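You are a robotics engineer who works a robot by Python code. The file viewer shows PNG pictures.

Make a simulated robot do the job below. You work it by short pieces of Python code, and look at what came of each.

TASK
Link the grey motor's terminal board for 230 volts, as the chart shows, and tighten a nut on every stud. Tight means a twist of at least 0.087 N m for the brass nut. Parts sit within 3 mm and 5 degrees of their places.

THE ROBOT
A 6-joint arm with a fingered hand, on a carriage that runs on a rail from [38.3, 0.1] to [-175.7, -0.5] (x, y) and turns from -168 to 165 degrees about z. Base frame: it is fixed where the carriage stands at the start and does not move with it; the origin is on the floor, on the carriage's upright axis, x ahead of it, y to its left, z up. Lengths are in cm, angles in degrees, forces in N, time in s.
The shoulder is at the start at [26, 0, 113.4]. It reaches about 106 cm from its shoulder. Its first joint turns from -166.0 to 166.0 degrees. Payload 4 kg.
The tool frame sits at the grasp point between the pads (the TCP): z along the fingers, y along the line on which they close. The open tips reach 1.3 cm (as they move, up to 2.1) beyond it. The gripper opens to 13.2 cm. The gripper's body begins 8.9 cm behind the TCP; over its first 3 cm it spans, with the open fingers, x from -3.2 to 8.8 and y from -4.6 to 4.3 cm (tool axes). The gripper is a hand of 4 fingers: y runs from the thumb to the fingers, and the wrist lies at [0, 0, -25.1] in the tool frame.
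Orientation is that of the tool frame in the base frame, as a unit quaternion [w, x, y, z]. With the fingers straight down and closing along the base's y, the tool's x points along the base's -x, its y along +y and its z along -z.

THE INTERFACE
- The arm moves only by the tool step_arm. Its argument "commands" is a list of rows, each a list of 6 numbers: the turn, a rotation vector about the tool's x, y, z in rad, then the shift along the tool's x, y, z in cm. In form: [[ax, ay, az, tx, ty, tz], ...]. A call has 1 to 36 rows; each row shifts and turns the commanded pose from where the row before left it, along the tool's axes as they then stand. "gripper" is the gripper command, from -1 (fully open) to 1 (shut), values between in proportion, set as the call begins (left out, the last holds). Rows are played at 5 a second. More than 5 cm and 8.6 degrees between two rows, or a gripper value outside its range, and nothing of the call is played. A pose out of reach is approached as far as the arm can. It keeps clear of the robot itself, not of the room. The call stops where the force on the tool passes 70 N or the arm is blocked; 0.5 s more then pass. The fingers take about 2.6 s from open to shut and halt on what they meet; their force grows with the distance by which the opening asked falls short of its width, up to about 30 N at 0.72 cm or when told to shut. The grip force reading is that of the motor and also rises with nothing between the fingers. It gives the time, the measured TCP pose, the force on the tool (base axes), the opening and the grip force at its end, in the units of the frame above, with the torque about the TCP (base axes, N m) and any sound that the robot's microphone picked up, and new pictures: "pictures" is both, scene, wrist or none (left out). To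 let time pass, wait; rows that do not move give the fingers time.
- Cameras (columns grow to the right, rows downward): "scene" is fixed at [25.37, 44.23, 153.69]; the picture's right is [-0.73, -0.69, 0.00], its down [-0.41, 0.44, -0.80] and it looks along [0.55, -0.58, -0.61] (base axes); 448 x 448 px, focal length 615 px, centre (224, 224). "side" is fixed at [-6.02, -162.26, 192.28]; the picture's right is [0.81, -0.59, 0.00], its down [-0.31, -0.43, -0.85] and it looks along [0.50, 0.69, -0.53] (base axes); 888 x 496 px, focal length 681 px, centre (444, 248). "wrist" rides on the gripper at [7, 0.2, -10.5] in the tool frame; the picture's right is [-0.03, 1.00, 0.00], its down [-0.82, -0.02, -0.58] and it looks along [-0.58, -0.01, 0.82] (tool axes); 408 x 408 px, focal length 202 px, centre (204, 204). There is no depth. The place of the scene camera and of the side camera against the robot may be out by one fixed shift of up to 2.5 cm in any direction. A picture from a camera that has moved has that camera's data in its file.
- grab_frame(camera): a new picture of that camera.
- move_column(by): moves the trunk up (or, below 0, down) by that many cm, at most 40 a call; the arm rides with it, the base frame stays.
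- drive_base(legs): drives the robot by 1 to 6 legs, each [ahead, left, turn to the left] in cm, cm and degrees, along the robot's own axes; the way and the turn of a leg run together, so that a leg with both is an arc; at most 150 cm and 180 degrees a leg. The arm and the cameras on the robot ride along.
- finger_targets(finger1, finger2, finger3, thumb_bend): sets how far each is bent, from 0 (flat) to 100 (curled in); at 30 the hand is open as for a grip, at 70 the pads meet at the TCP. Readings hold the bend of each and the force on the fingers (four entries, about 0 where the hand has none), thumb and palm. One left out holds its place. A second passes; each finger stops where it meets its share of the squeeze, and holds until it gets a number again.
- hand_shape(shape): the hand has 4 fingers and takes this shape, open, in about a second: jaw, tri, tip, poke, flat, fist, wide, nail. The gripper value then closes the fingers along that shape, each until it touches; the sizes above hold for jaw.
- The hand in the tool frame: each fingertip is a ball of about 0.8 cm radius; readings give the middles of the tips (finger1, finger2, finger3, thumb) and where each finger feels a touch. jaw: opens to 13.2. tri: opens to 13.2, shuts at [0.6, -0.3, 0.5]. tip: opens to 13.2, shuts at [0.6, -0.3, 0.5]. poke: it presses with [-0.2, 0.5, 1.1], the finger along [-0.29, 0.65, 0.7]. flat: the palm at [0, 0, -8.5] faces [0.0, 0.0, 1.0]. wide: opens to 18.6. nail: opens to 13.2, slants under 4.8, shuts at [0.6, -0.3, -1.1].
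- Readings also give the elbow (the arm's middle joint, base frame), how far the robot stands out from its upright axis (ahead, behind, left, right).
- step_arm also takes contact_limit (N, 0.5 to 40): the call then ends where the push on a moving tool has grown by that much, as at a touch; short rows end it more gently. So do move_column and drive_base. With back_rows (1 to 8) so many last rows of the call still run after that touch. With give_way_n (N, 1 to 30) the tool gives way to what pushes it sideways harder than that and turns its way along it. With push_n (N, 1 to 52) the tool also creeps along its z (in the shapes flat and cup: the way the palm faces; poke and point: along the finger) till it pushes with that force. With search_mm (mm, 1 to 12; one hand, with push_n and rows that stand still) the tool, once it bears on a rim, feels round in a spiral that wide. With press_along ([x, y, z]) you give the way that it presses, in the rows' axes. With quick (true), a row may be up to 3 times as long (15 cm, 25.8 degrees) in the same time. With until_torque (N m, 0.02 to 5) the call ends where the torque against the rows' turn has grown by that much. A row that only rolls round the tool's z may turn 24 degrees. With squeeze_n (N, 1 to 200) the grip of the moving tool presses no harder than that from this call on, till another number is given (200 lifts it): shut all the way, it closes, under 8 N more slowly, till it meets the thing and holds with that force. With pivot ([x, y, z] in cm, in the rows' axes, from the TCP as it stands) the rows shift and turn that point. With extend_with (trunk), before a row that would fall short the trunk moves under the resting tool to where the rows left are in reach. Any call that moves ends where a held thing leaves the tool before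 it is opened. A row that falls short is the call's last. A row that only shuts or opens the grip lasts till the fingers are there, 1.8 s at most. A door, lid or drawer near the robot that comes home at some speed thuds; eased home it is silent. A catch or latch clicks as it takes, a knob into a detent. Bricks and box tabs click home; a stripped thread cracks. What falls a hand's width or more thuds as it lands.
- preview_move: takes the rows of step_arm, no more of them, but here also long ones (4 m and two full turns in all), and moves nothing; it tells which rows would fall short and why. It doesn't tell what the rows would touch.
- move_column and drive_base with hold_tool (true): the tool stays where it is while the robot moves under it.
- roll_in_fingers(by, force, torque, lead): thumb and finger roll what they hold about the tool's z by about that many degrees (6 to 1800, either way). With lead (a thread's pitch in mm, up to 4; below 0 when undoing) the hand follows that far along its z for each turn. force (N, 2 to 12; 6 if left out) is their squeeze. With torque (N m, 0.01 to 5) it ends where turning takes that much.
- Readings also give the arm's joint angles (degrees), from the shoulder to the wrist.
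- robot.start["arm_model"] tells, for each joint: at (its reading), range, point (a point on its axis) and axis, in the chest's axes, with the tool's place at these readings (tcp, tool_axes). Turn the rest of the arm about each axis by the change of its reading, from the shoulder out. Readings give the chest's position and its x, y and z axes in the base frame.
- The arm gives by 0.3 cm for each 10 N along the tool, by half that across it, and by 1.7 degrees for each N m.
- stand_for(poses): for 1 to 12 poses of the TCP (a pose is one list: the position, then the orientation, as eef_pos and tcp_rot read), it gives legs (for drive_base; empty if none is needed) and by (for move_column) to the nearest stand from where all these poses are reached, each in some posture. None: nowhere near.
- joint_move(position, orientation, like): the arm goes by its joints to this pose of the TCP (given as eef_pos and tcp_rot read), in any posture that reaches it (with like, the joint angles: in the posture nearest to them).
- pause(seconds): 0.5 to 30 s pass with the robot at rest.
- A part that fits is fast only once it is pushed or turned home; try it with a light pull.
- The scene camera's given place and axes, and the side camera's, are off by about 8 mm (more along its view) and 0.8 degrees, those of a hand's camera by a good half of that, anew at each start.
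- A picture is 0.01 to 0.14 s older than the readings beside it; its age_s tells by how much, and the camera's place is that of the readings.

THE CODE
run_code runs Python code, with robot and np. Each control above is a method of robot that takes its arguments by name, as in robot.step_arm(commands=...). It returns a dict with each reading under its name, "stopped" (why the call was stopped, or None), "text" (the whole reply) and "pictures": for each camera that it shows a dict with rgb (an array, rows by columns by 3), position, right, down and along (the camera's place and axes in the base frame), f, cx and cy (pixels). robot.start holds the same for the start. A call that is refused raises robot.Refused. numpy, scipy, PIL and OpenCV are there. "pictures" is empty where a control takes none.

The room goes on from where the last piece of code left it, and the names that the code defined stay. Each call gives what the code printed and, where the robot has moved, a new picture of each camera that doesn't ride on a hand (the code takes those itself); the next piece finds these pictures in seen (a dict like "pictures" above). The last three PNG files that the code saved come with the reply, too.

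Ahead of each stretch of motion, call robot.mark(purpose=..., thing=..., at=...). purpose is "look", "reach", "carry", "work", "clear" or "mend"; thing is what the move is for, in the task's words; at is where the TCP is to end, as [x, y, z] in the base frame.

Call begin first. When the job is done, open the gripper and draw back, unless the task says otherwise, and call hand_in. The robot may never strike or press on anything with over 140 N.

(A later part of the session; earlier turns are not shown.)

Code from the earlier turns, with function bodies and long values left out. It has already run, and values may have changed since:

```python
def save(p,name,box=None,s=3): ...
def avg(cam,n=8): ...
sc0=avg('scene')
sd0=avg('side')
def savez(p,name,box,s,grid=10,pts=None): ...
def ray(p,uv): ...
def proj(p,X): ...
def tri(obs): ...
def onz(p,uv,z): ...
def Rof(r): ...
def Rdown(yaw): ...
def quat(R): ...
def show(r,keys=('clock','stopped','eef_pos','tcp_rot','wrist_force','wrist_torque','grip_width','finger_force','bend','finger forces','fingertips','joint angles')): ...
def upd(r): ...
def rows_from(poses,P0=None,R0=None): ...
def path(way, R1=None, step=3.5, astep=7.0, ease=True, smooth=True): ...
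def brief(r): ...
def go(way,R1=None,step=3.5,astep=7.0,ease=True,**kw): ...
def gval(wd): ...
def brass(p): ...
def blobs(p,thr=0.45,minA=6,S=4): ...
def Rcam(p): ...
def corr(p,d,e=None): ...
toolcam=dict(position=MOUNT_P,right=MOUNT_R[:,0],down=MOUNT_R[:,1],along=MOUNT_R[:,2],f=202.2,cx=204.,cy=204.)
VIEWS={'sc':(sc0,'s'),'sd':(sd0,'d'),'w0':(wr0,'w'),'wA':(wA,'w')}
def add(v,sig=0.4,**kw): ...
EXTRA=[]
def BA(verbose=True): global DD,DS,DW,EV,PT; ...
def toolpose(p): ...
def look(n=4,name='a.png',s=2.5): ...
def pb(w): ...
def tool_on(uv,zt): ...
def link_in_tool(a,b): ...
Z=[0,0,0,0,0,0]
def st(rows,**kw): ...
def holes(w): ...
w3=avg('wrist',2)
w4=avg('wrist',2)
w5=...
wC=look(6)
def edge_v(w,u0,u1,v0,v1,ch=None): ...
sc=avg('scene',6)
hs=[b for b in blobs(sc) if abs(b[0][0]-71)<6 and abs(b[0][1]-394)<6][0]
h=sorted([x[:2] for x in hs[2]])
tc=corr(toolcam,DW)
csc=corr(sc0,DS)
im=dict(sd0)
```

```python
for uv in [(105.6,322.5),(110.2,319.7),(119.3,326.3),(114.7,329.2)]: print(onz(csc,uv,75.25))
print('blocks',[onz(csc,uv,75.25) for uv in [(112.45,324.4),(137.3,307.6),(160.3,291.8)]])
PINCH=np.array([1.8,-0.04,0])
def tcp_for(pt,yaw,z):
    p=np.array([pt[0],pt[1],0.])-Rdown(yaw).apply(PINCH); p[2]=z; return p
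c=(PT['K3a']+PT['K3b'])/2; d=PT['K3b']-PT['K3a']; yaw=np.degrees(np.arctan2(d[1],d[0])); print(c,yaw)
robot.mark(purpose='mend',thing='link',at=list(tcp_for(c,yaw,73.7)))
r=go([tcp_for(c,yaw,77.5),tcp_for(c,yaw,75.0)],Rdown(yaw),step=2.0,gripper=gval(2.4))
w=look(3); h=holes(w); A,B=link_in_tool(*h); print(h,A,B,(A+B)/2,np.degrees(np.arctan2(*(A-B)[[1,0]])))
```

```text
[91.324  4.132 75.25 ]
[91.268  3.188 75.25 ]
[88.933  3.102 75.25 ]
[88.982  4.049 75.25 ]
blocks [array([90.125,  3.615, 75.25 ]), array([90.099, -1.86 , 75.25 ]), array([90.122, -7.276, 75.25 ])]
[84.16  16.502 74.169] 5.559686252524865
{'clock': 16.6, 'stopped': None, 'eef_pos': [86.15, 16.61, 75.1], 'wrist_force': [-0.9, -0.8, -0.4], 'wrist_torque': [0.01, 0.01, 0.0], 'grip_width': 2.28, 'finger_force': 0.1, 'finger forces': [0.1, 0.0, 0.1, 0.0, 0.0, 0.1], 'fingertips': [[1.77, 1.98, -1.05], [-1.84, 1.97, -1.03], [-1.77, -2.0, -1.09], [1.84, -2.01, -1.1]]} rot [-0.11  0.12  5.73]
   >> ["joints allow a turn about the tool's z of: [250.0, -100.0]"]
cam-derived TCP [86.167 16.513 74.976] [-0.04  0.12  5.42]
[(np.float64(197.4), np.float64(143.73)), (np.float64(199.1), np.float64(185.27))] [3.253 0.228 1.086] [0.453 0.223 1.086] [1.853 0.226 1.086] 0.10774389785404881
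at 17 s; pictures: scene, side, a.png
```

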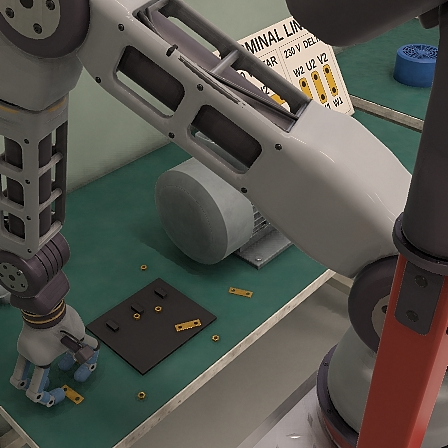

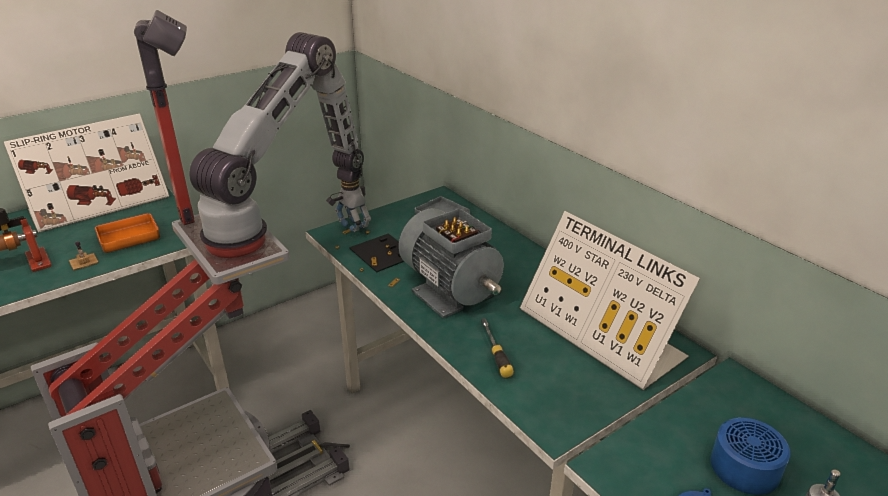

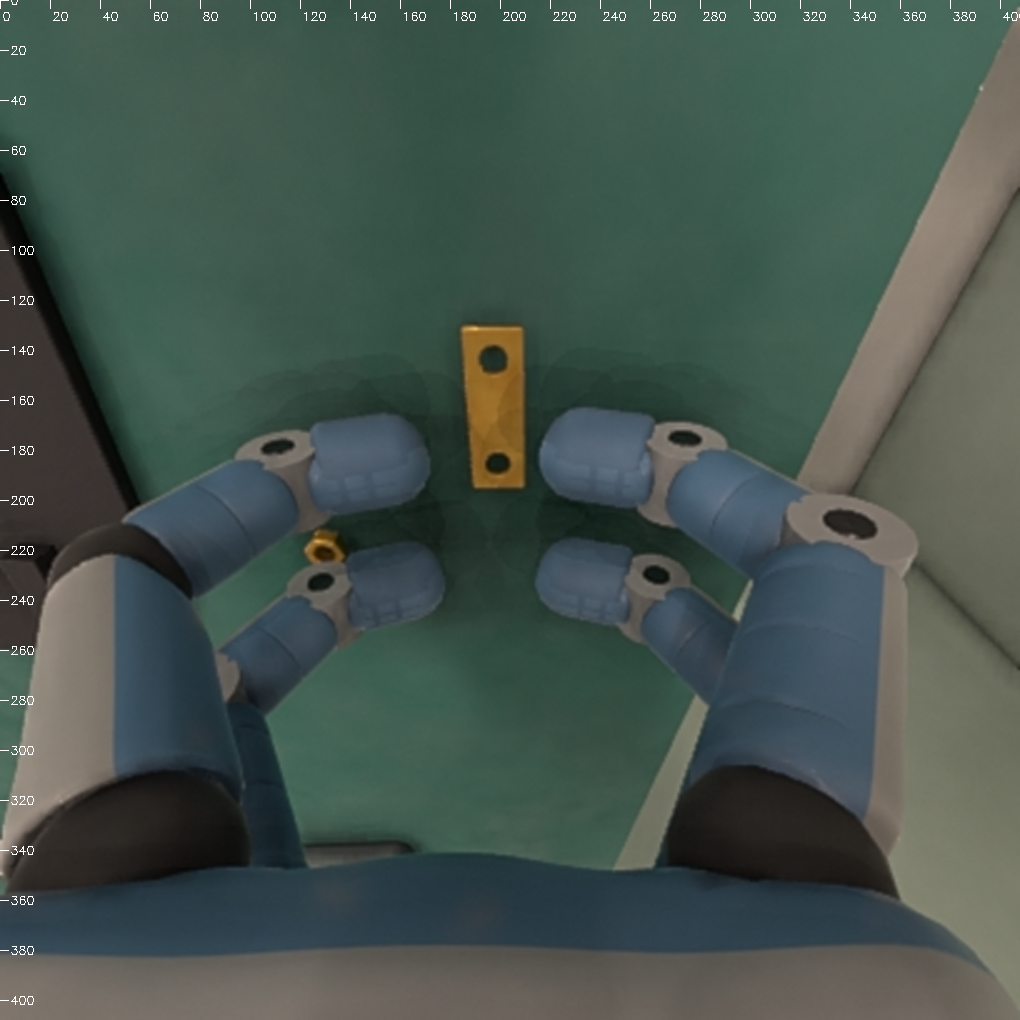

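```python
r=st([[0,0,0,0.05,0.25,0.7],[0,0,0,0,0,0.45]])
r=st([Z]*5,push_n=4)
if r.get('mean force',[0,0,0])[2]<1.5: r=st([Z]*3,push_n=4)
r=st([Z]*4,gripper=1,squeeze_n=4,push_n=4)
w4=avg('wrist',6); savez(w4,'a.png',(140,120,250,260),7)
r=st([[0,0,0,0,0,-0.7]]*4)
w5=avg('wrist',6); savez(w5,'b.png',(140,120,250,260),7)
for w in (w4,w5):
    h=holes(w); print(h,link_in_tool(*h))
```

```text
{'clock': 17.3, 'stopped': None, 'eef_pos': [85.98, 16.88, 73.96], 'wrist_force': [0.9, -0.1, -0.2], 'wrist_torque': [0.01, -0.01, 0.03], 'grip_width': 2.28, 'finger_force': 0.2, 'finger forces': [0.0, 0.0, 0.1, 0.0, 0.1, 0.0], 'fingertips': [[1.77, 1.98, -1.05], [-1.84, 1.97, -1.03], [-1.77, -2.0, -1.09], [1.84, -2.01, -1.1]]} rot [-0.11  0.01  5.62]
   >> ["joints allow a turn about the tool's z of: [250.0, -100.0]"]
{'clock': 18.5, 'stopped': None, 'eef_pos': [85.88, 16.88, 73.7], 'wrist_force': [-0.7, 0.2, 3.5], 'wrist_torque': [0.04, -0.01, -0.01], 'grip_width': 2.32, 'finger_force': 0.0, 'finger forces': [2.0, 0.5, 0.9, 0.0, 0.0, 0.0], 'fingertips': [[1.82, 2.01, -1.03], [-1.82, 2.07, -1.01], [-1.77, -2.0, -1.09], [1.84, -2.01, -1.1]]} rot [-0.11  0.01  5.62]
   >> ['mean force: [0.02, 0.03, 1.67]', 'touch: [[1.84, 1.74, -0.25], [-1.79, 1.74, -0.32], [-1.8, -1.74, -0.24], -]', "joints allow a turn about the tool's z of: [250.0, -100.0]"]
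{'clock': 20.1, 'stopped': None, 'eef_pos': [85.93, 16.86, 73.67], 'wrist_force': [1.2, -0.3, 4.1], 'wrist_torque': [-0.04, 0.04, -0.01], 'grip_width': 0.57, 'finger_force': 4.1, 'finger forces': [4.5, 0.0, 0.1, 0.0, 5.6, 0.0], 'fingertips': [[1.79, 1.16, -1.07], [-1.81, 0.63, -1.18], [-1.84, -0.69, -1.16], [1.8, -1.31, -1.09]]} rot [-0.11  0.01  5.62]
   >> ['mean force: [-0.1, 0.08, 4.38]', 'touch: [[1.85, 0.74, -0.43], -, -, [1.8, -0.96, -0.37]]', "joints allow a turn about the tool's z of: [250.0, -100.0]"]
{'clock': 21.3, 'stopped': None, 'eef_pos': [85.76, 16.97, 76.34], 'wrist_force': [0.1, 0.6, -0.6], 'wrist_torque': [0.02, 0.0, -0.01], 'grip_width': 0.5, 'finger_force': 4.2, 'finger forces': [3.6, 0.0, 0.1, 0.1, 3.7, 0.0], 'fingertips': [[1.79, 1.16, -1.07], [-1.81, 0.63, -1.18], [-1.84, -0.69, -1.16], [1.78, -1.31, -0.96]]} rot [-0.11  0.01  5.62]
   >> ['touch: [[1.79, 0.56, -0.34], -, -, [1.79, -0.82, -0.4]]', "joints allow a turn about the tool's z of: [250.0, -100.0]"]
[(np.float64(190.37), np.float64(153.69)), (np.float64(193.24), np.float64(197.36))] (array([ 3.175, -0.12 , -0.236]), array([ 0.375, -0.118, -0.236]))
[(np.float64(190.25), np.float64(153.31)), (np.float64(192.69), np.float64(196.78))] (array([ 3.164, -0.131, -0.153]), array([ 0.365, -0.156, -0.153]))
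at 21 s; pictures: scene, side, a.png, b.png
```

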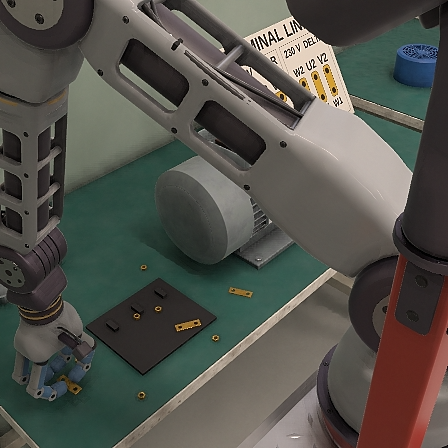

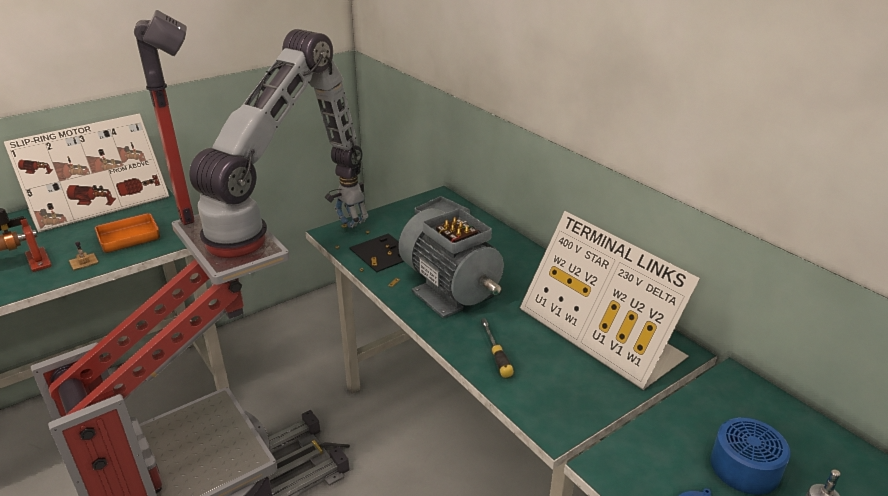

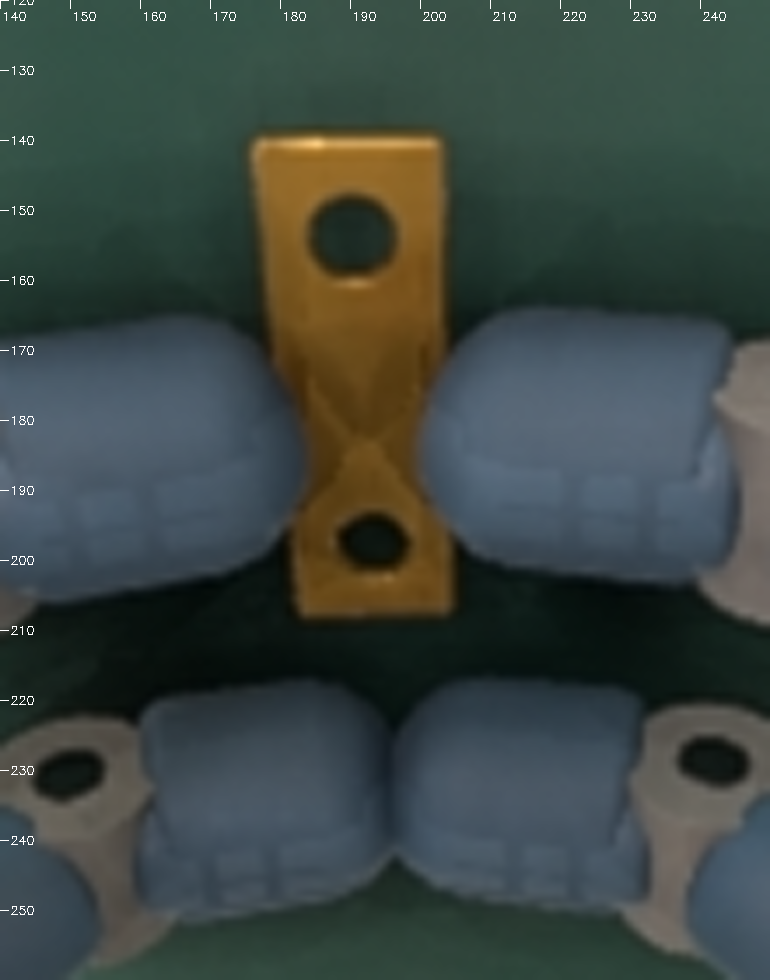

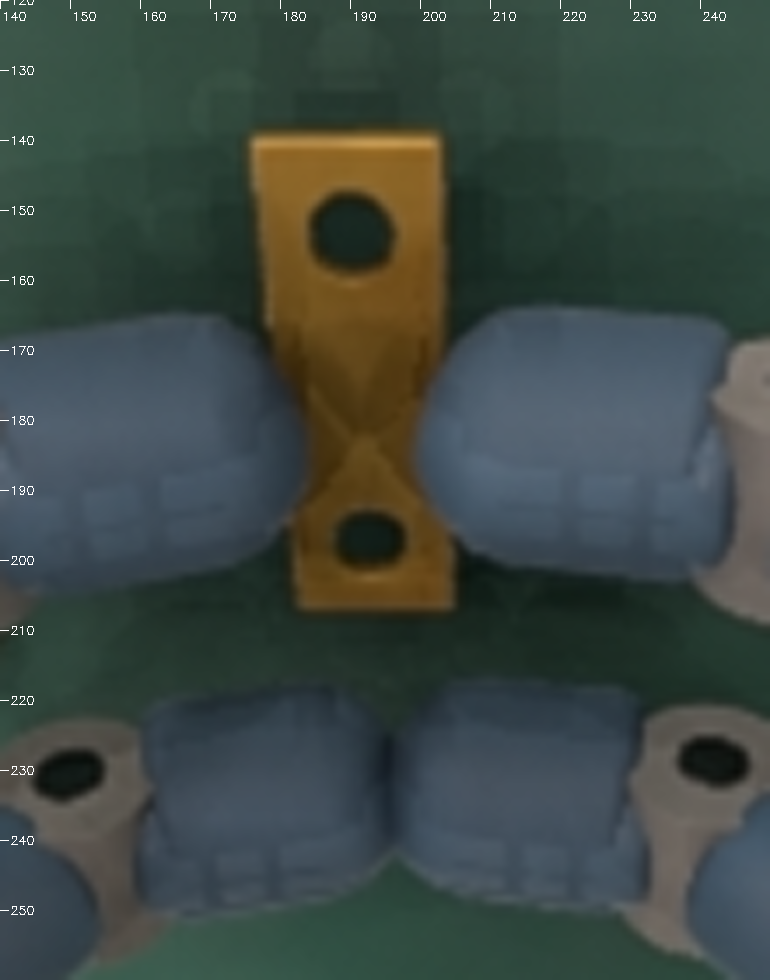

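```python
BLK=[90.12,3.6]
robot.mark(purpose='carry',thing='link',at=list(tcp_for(BLK,0,75.0)))
r=go([tcp_for(BLK,0,76.2)],Rdown(0),step=1.1)
w6=avg('wrist',6); im=dict(w6); im['rgb']=np.clip(w6['rgb']*1.8,0,255); savez(im,'a.png',(120,100,270,260),6); savez(w6,'b.png',(0,0,408,408),2.5,grid=20)
h=holes(w6); print(h,link_in_tool(*h),toolpose(w6)[0])
```

```text
{'clock': 25.3, 'stopped': None, 'eef_pos': [92.03, 3.47, 76.29], 'wrist_force': [-0.6, 0.5, -0.7], 'wrist_torque': [-0.03, -0.02, 0.01], 'grip_width': 0.5, 'finger_force': 4.0, 'finger forces': [3.4, 0.0, 0.1, 0.1, 3.8, 0.0], 'fingertips': [[1.79, 1.16, -1.07], [-1.81, 0.63, -1.18], [-1.84, -0.69, -1.16], [1.78, -1.31, -0.96]]} rot [ 0.11 -0.    0.34]
   >> ['touch: [[1.83, 0.58, -0.28], -, -, [1.78, -0.76, -0.24]]', "joints allow a turn about the tool's z of: [260.0, -80.0]"]
[(np.float64(190.24), np.float64(153.31)), (np.float64(192.9), np.float64(197.09))] (array([ 3.198, -0.125, -0.239]), array([ 0.398, -0.138, -0.239])) [92.002  3.502 76.107]
at 25 s; pictures: scene, side, a.png, b.png
```

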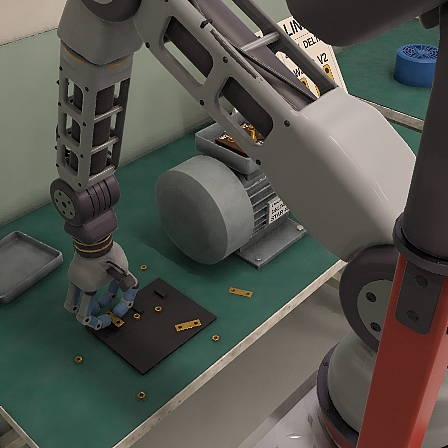

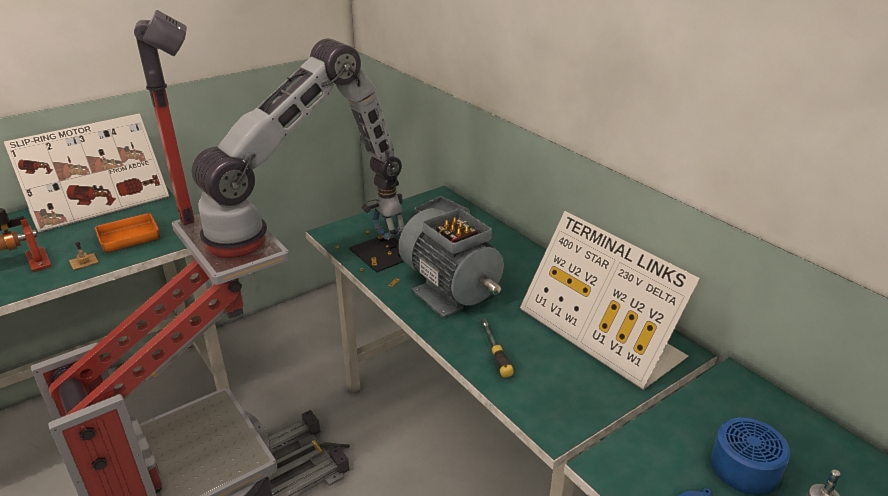

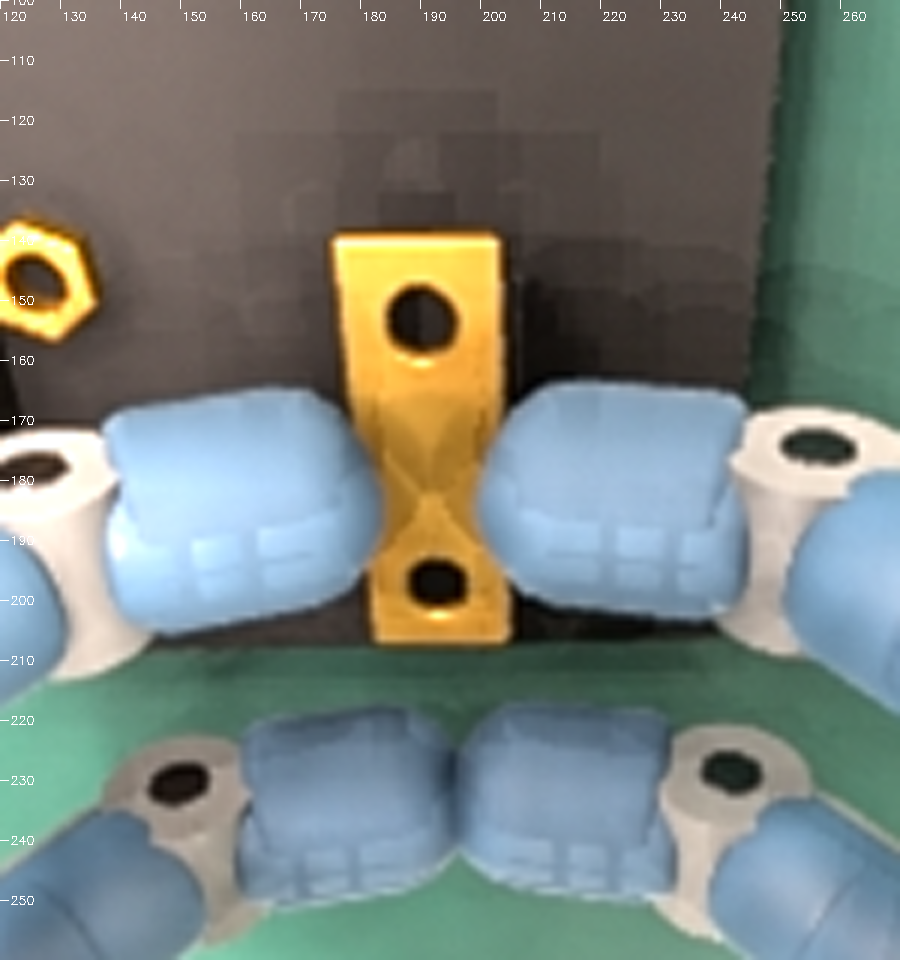

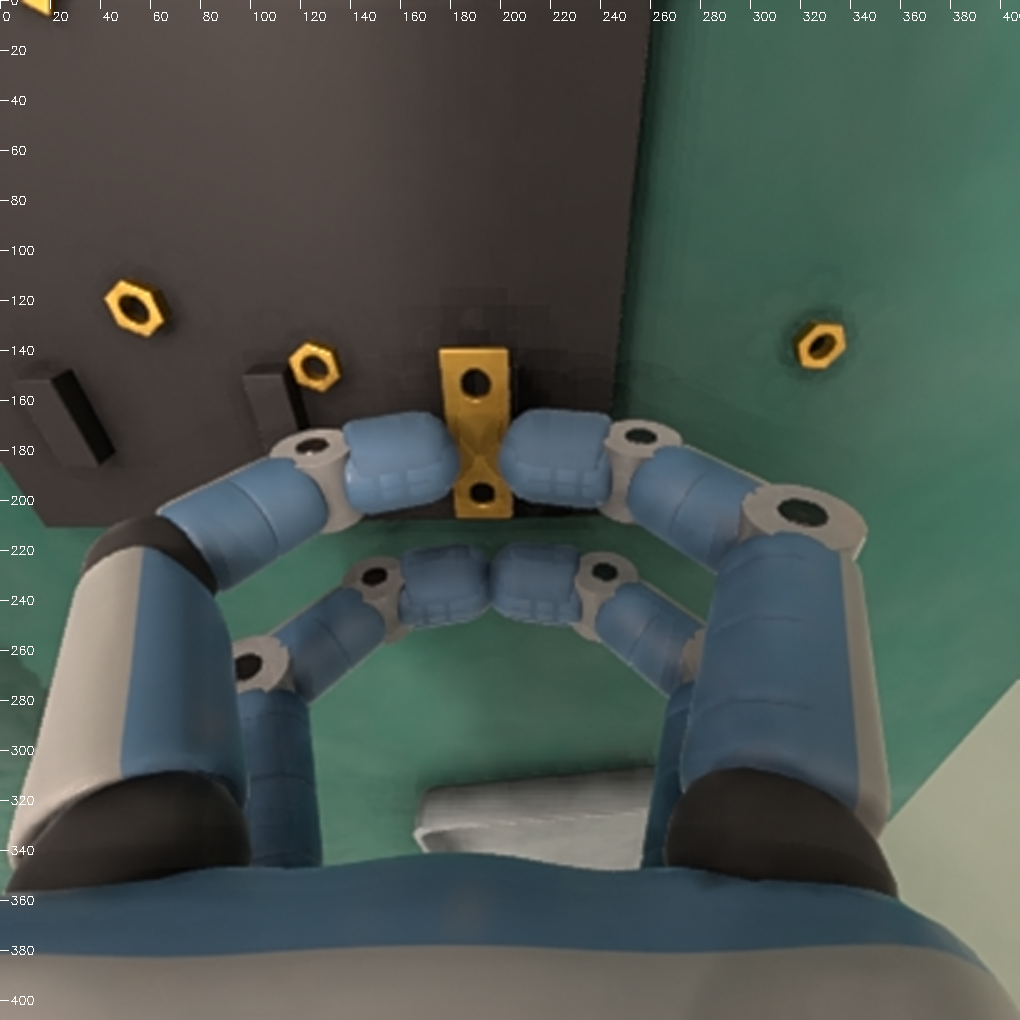

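```python
im=dict(w6); im['rgb']=np.clip(w6['rgb']*3.5,0,255); savez(im,'a.png',(170,130,225,215),12,grid=5)
savez(im,'b.png',(0,105,140,215),8,grid=10)
pb(w6)
for uv in [(189.5,153),(207,160),(97.5,150.5),(112.5,149),(7,152),(21.5,150.5),(39,186)]: print(uv,tool_on(uv,0.95),onz(corr(w6,DW),uv,75.25))
```

```text
[16.34  2.92] 55.1 []
   [ 54.13 122.94] 411.2 [(53.64, 123.25, 53.8)]
   [328.37 138.09] 293.7 [(327.82, 137.71, 25.9)]
   [126.05 146.46] 325.8 [(126.26, 146.56, 38.1)]
   [191.09 169.97] 1542.9 [(190.24, 153.31, 88.6), (192.9, 197.09, 61.5)]
(189.5, 153) [ 2.753 -0.259  0.95 ] [89.212  3.249 75.25 ]
(207, 160) [2.286 0.773 0.95 ] [89.676  4.274 75.25 ]
(97.5, 150.5) [ 3.039 -5.661  0.95 ] [88.931 -2.102 75.25 ]
(112.5, 149) [ 3.108 -4.754  0.95 ] [88.863 -1.204 75.25 ]
(7, 152) [  3.079 -11.023   0.95 ] [88.894 -7.402 75.25 ]
(21.5, 150.5) [  3.149 -10.12    0.95 ] [88.825 -6.51  75.25 ]
(39, 186) [  0.742 -10.29    0.95 ] [91.209 -6.677 75.25 ]
at 25 s; pictures: a.png, b.png
```

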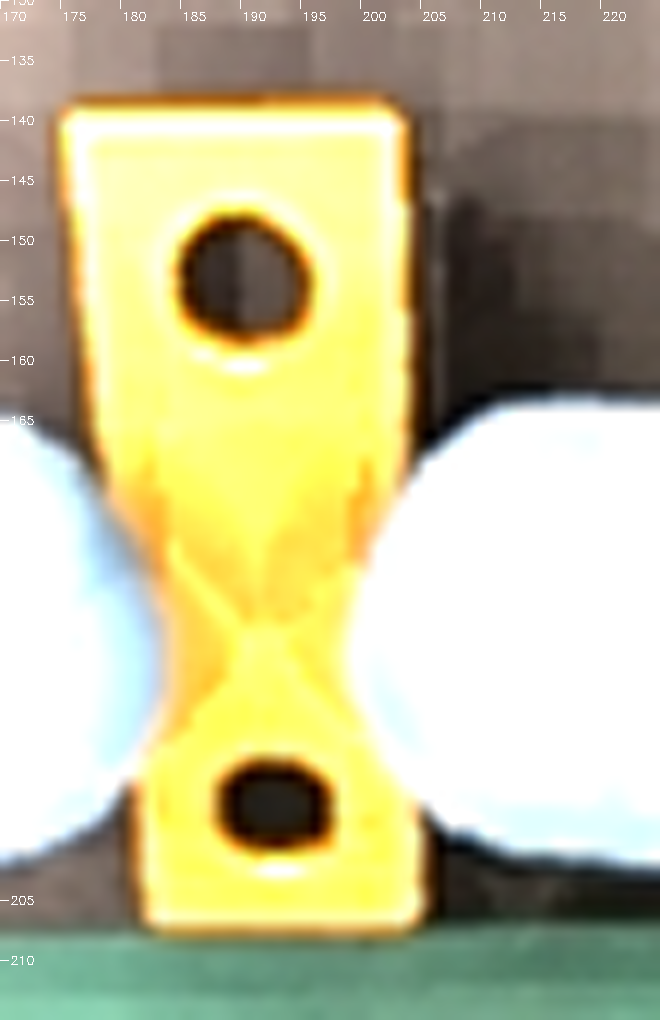

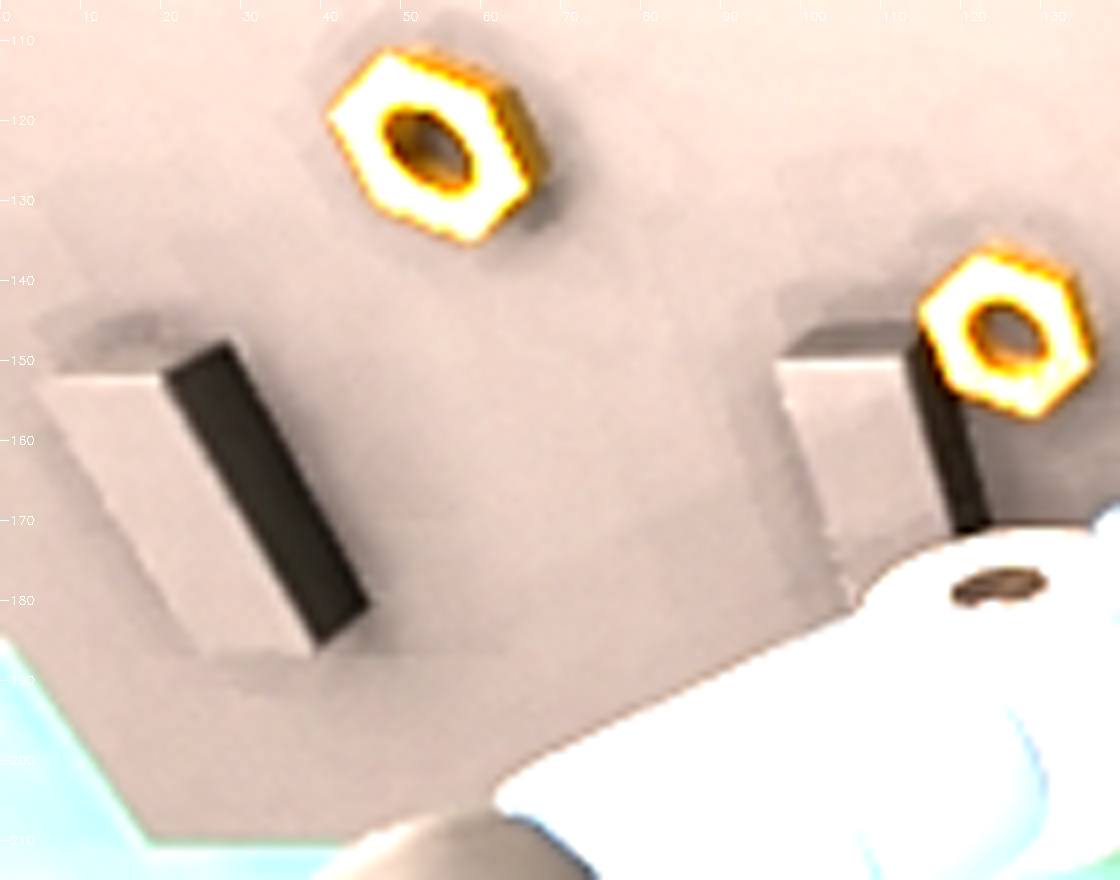

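```python
r=st([[0,0,0,0.12,0.38,0.6],[0,0,0,0,0,0.4]]+[[0,0,0,0,0,0.1]]*7,contact_limit=1.5)
w7=avg('wrist',3); savez(w7,'a.png',(120,100,270,260),6); h=holes(w7); print(h,link_in_tool(*h),toolpose(w7)[0])
```

```text
{'clock': 26.7, 'stopped': "stopped in row 4: the force on the tool changed by as much as was asked; the commanded pose now lies on the row's line, as far along as the tool got", 'eef_pos': [92.1, 3.97, 75.18], 'wrist_force': [0.2, 0.8, 0.7], 'wrist_torque': [0.04, 0.01, -0.02], 'grip_width': 0.51, 'finger_force': 4.0, 'finger forces': [4.2, 0.1, 0.0, 0.0, 4.1, 0.0], 'fingertips': [[1.79, 1.12, -1.11], [-1.81, 0.63, -1.18], [-1.84, -0.69, -1.16], [1.82, -1.3, -1.09]]} rot [ 0.11 -0.    0.34]
   >> ['touch: [[1.8, 0.7, -0.42], -, -, [1.92, -0.72, -0.38]]', "joints allow a turn about the tool's z of: [260.0, -80.0]", "stopped in row 4: the force on the tool changed by as much as was asked; the commanded pose now lies on the row's line, as far along as the tool got"]
[(np.float64(191.69), np.float64(153.67)), (np.float64(194.35), np.float64(197.46))] (array([ 3.187, -0.047, -0.267]), array([ 0.387, -0.048, -0.267])) [92.054  3.933 75.129]
at 27 s; pictures: scene, side, a.png
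```

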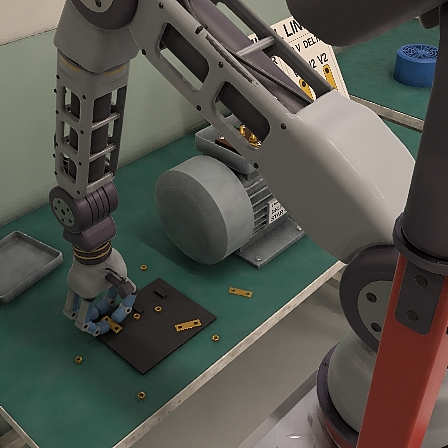

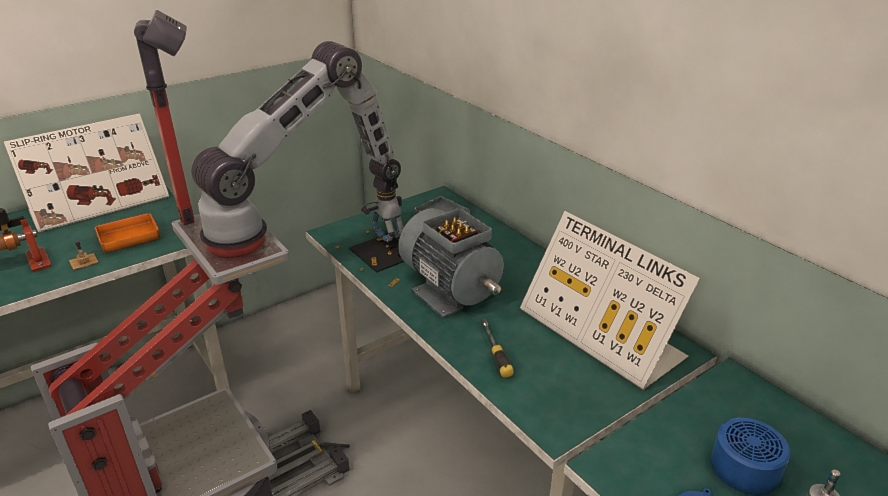

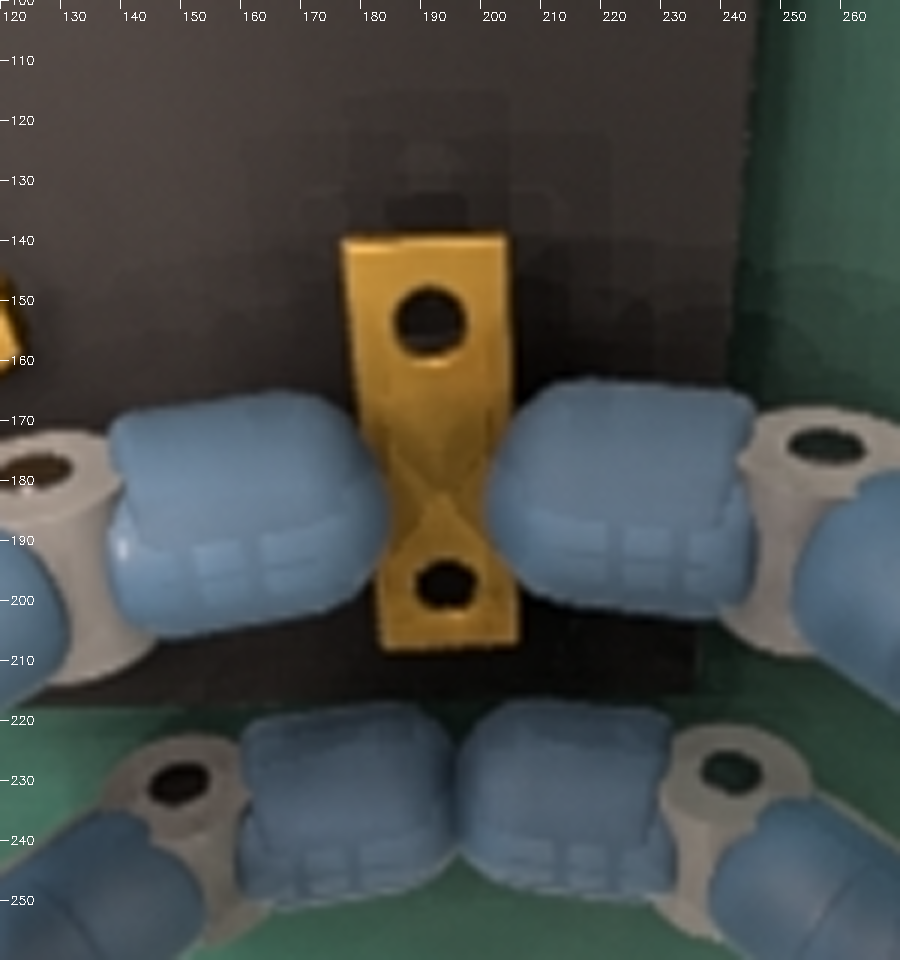

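```python
robot.mark(purpose='reach',thing='link',at=[92.05,3.95,74.6])
r=st([Z,Z,[0,0,0,0,0,0.3],[0,0,0,0,0,0.25]],gripper=gval(2.1))
w8=avg('wrist',2); savez(w8,'a.png',(120,100,270,260),6)
r=st([Z],gripper=1,squeeze_n=6)
if r['finger_force']<4: r=st([Z]*2)
robot.mark(purpose='carry',thing='link',at=[94.1,-35.5,97.0])
r=st([[0,0,0,0,0,-0.8]]*3)
w9=avg('wrist',4); savez(w9,'b.png',(120,100,270,260),6); h=holes(w9); print(h,link_in_tool(*h),toolpose(w9)[0])
```

```text
{'clock': 29.0, 'stopped': None, 'eef_pos': [91.94, 3.91, 74.64], 'wrist_force': [0.0, -0.5, 0.7], 'wrist_torque': [-0.01, 0.01, 0.04], 'grip_width': 1.95, 'finger_force': 0.1, 'finger forces': [0.0, 0.1, 0.1, 0.0, 0.0, 0.0], 'fingertips': [[1.83, 1.85, -0.96], [-1.75, 1.75, -1.13], [-1.86, -1.78, -1.16], [1.86, -1.86, -1.02]]} rot [ 0.11 -0.11  0.34]
   >> ["joints allow a turn about the tool's z of: [260.0, -80.0]"]
{'clock': 30.1, 'stopped': None, 'eef_pos': [91.94, 3.92, 74.63], 'wrist_force': [0.3, 0.2, 0.7], 'wrist_torque': [-0.02, 0.03, -0.03], 'grip_width': 0.65, 'finger_force': 6.1, 'finger forces': [0.3, 0.0, 0.0, 0.1, 0.3, 0.0], 'fingertips': [[1.82, 1.38, -0.99], [-1.87, 0.69, -1.05], [-1.8, -0.69, -1.05], [1.8, -1.44, -1.13]]} rot [ 0.11 -0.11  0.34]
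   >> ['mean force: [0.16, 0.06, 0.06]', 'touch: [[1.81, 0.69, -1.03], -, -, [1.78, -0.67, -0.94]]', "joints allow a turn about the tool's z of: [260.0, -80.0]"]
{'clock': 31.3, 'stopped': 'stopped in row 3: the held thing left the tool; the commanded pose is now the measured one', 'eef_pos': [91.99, 3.94, 76.18], 'wrist_force': [0.2, 0.0, 0.1], 'wrist_torque': [-0.01, -0.03, 0.01], 'grip_width': 0.0, 'finger_force': 6.0, 'finger forces': [0.1, 0.1, 0.0, 0.0, 0.1, 0.0], 'fingertips': [[1.81, 0.61, -1.04], [-1.87, 0.69, -1.05], [-1.83, -0.63, -0.97], [1.73, -0.64, -1.03]]} rot [ 0.11 -0.11  0.34]
   >> ["joints allow a turn about the tool's z of: [260.0, -80.0]", 'stopped in row 3: the held thing left the tool; the commanded pose is now the measured one']
[(np.float64(159.47), np.float64(129.38)), (np.float64(169.56), np.float64(140.81))] (array([-3.46 , -8.015, 29.415]), array([-5.709, -6.346, 29.415])) [91.989  3.796 76.169]
at 31 s; pictures: scene, side, a.png, b.png
```

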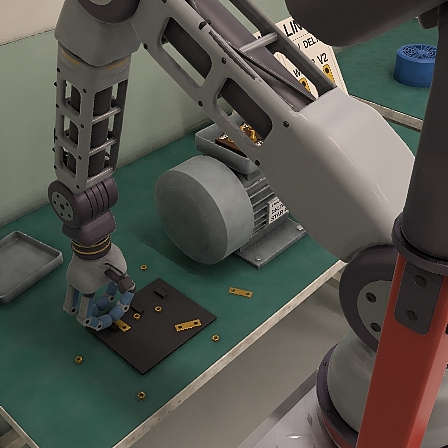

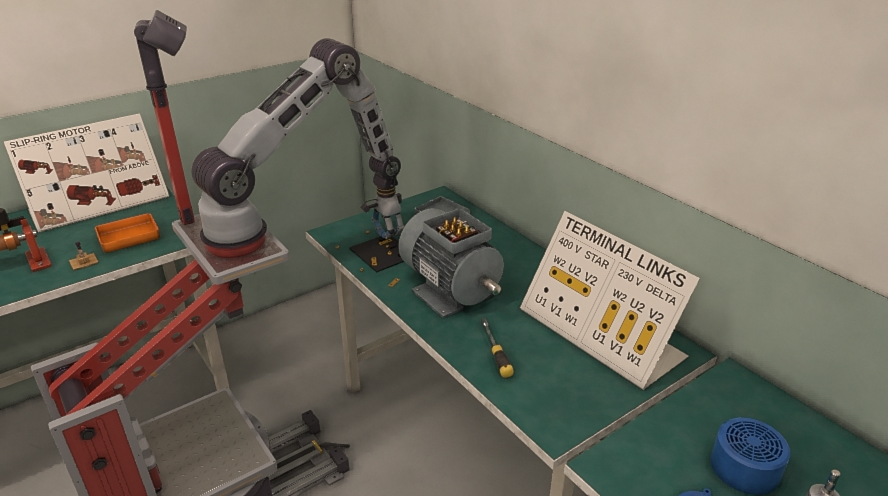

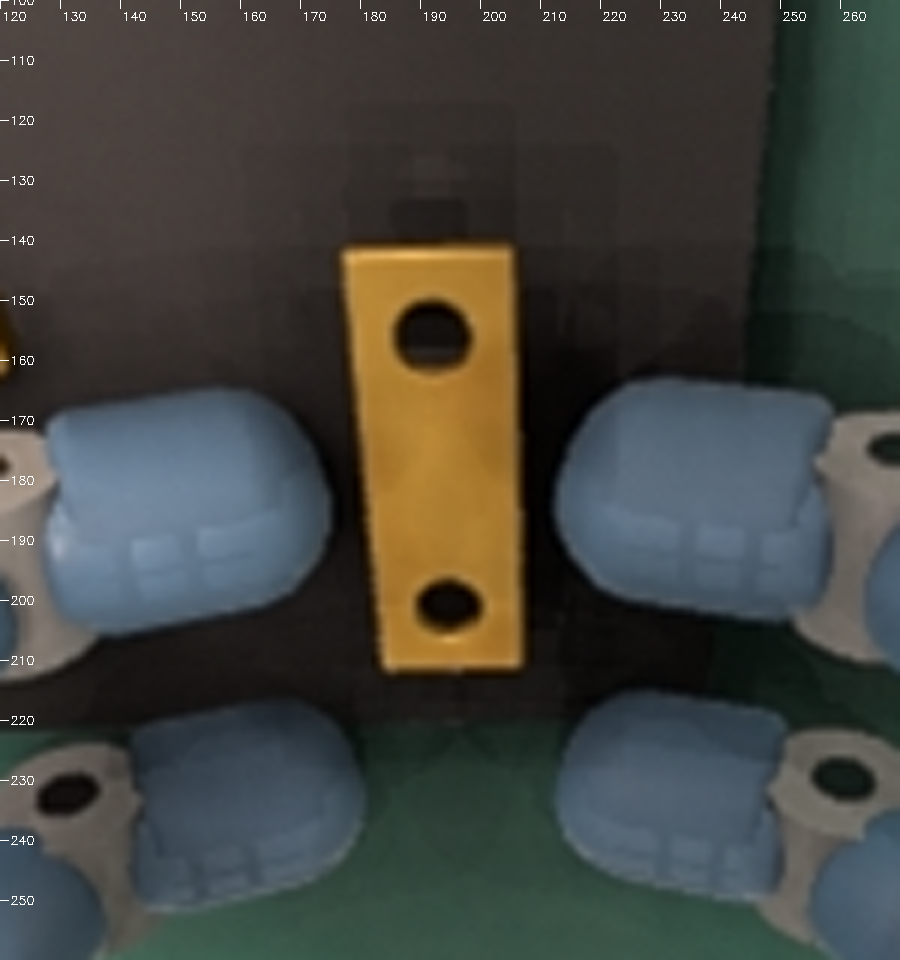

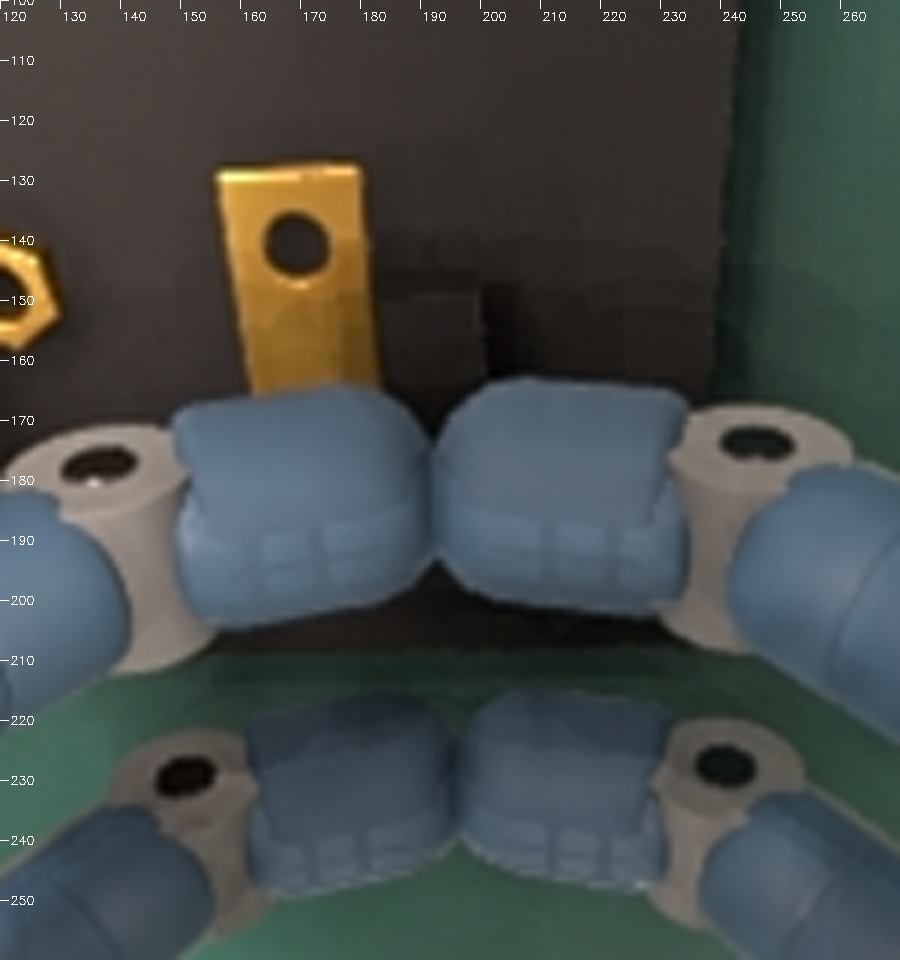

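```python
sc=avg('scene',6); im=dict(sc); im['rgb']=np.clip(sc['rgb']*1.6,0,255); savez(im,'a.png',(85,295,165,350),14,grid=5)
sd=avg('side',6); im=dict(sd); im['rgb']=np.clip(sd['rgb']*1.6,0,255); savez(im,'b.png',(365,222,410,262),22,grid=5)
im=dict(w9); im['rgb']=np.clip(w9['rgb']*2.2,0,255); savez(im,'c.png',(145,115,215,175),16,grid=5)
c9=corr(w9,DW)
for z in (74.75,75.2):
  print([onz(c9,uv,z) for uv in [(156,128.3),(180,127.3),(162,165),(183.7,163),(169.56,140.81)]])
print([onz(c9,uv,75.45) for uv in [(183,148.5),(199.5,148.3)]])
```

```text
[array([87.891,  1.676, 74.75 ]), array([87.871,  3.06 , 74.75 ]), array([90.171,  1.691, 74.75 ]), array([90.071,  3.091, 74.75 ]), array([88.632,  2.366, 74.75 ])]
[array([87.774,  1.78 , 75.2  ]), array([87.754,  3.112, 75.2  ]), array([89.968,  1.795, 75.2  ]), array([89.871,  3.142, 75.2  ]), array([88.486,  2.444, 75.2  ])]
[array([88.868,  3.204, 75.45 ]), array([88.88 ,  4.151, 75.45 ])]
at 31 s; pictures: a.png, b.png, c.png
```

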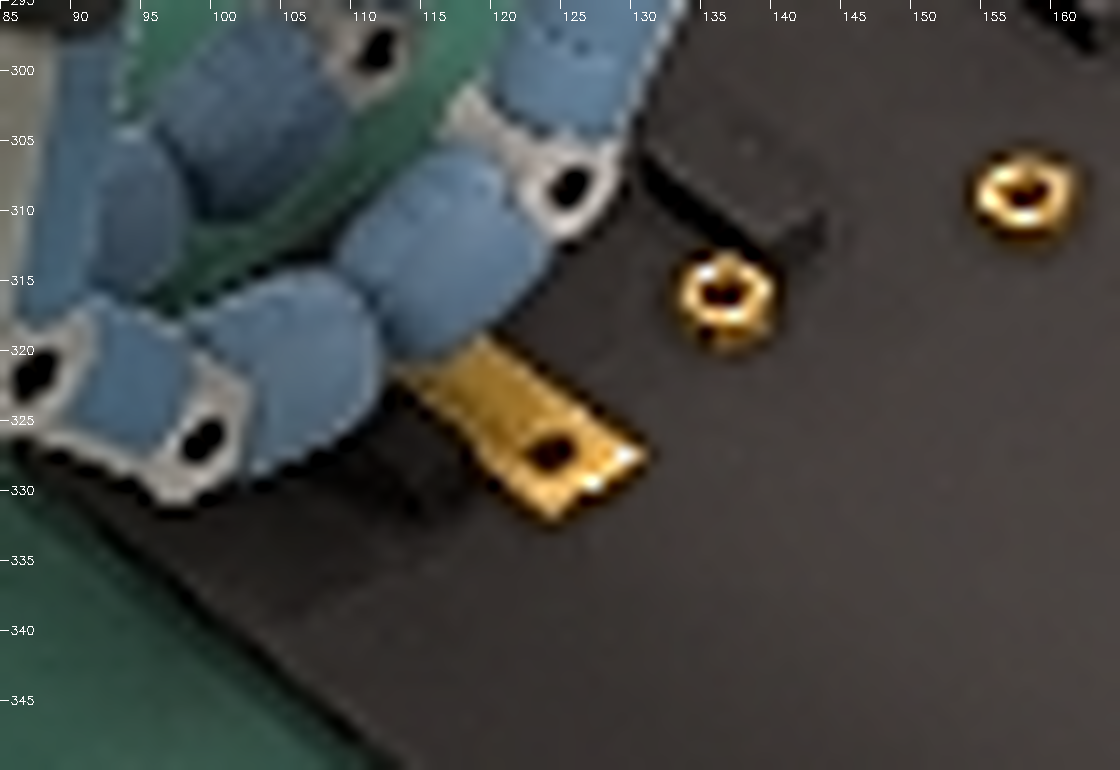

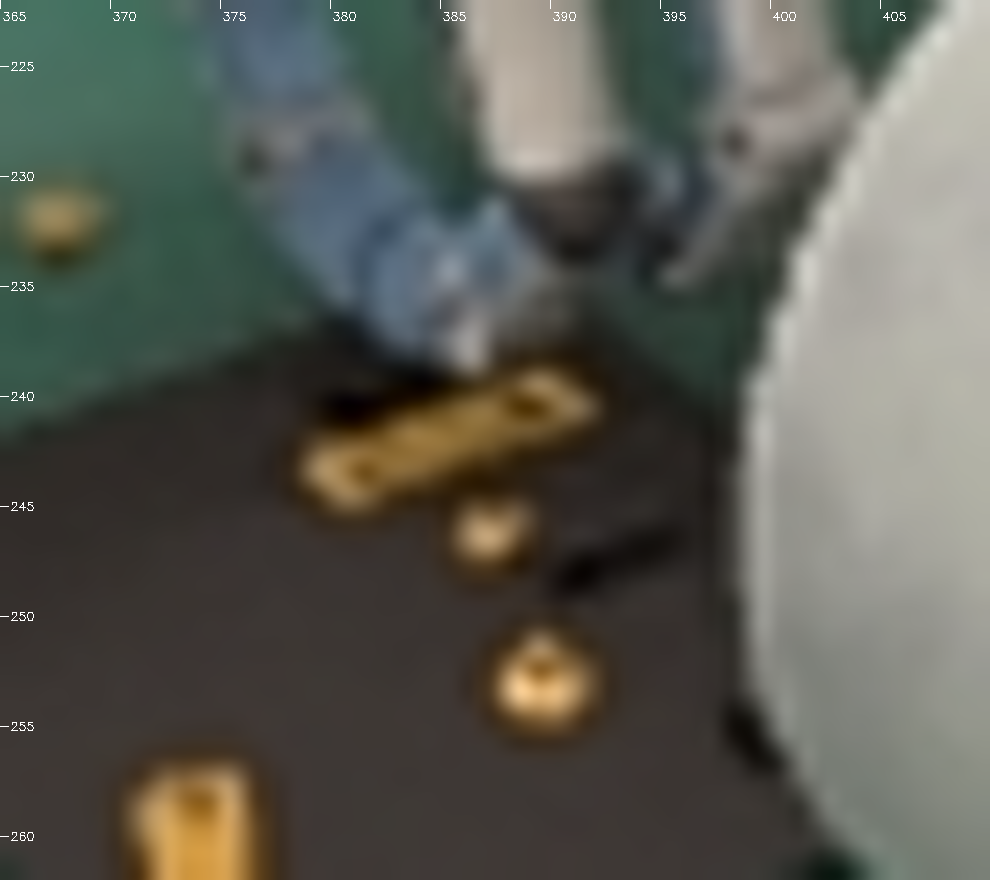

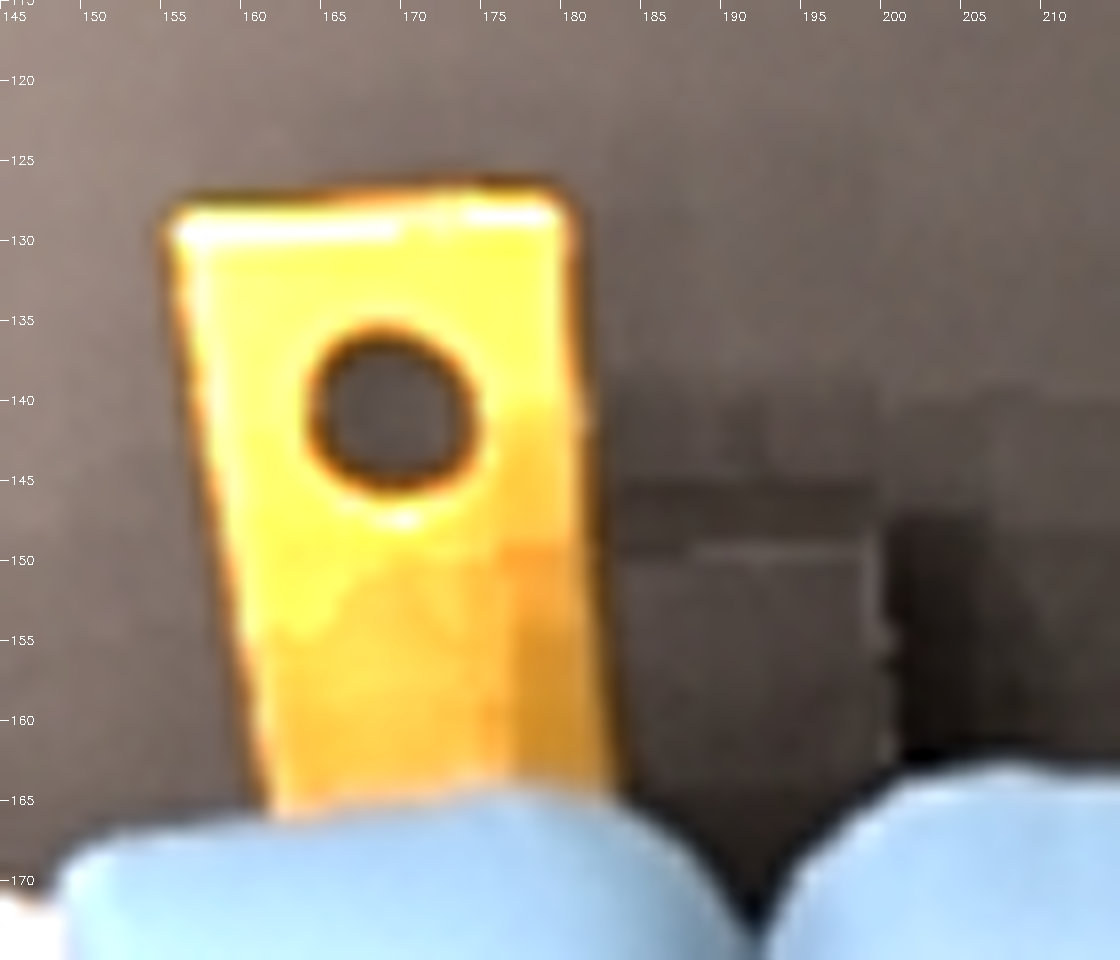

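```python
PINCH2=np.array([-1.8,0.0,0])
def tcp2(pt,yaw,z):
    p=np.array([pt[0],pt[1],0.])-Rdown(yaw).apply(PINCH2); p[2]=z; return p
c=[90.05,2.38]; yaw=-89.5
robot.mark(purpose='mend',thing='link',at=list(tcp2(c,yaw,74.3)))
r=go([[91,4.0,78.0],tcp2(c,yaw,75.8)],Rdown(yaw),step=2.0,astep=8.0,gripper=gval(4.75))
w=look(4); savez(w,'b.png',(120,150,280,270),7); pb(w)
```

```text
{'clock': 34.7, 'stopped': None, 'eef_pos': [89.89, 3.97, 75.83], 'wrist_force': [-0.1, 0.0, 0.6], 'wrist_torque': [-0.04, -0.01, -0.01], 'grip_width': 4.85, 'finger_force': 0.0, 'finger forces': [0.0, 0.0, 0.0, 0.1, 0.0, 0.1], 'fingertips': [[1.85, 3.2, -1.08], [-1.76, 3.08, -1.07], [-1.8, -3.29, -1.06], [1.78, -3.19, -1.09]]} rot [  0.08  -0.24 -89.84]
   >> ["joints allow a turn about the tool's z of: [170.0, -180.0]"]
cam-derived TCP [89.838  3.986 75.802] [  0.15  -0.18 -89.91]
   [162.93  52.51] 539.6 [(163.01, 52.66, 132.8)]
   [195.33 212.15] 935.7 [(214.44, 210.88, 23.5), (176.41, 212.09, 22.6)]
   [183.59 243.18] 155.6 []
   [108.85 279.91] 292.9 []
   [171.   271.65] 114.0 [(171.14, 272.04, 4.6)]
   [275.42 297.78] 66.8 []
   [131.79 329.46] 196.8 []
at 35 s; pictures: scene, side, a.png, b.png
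```

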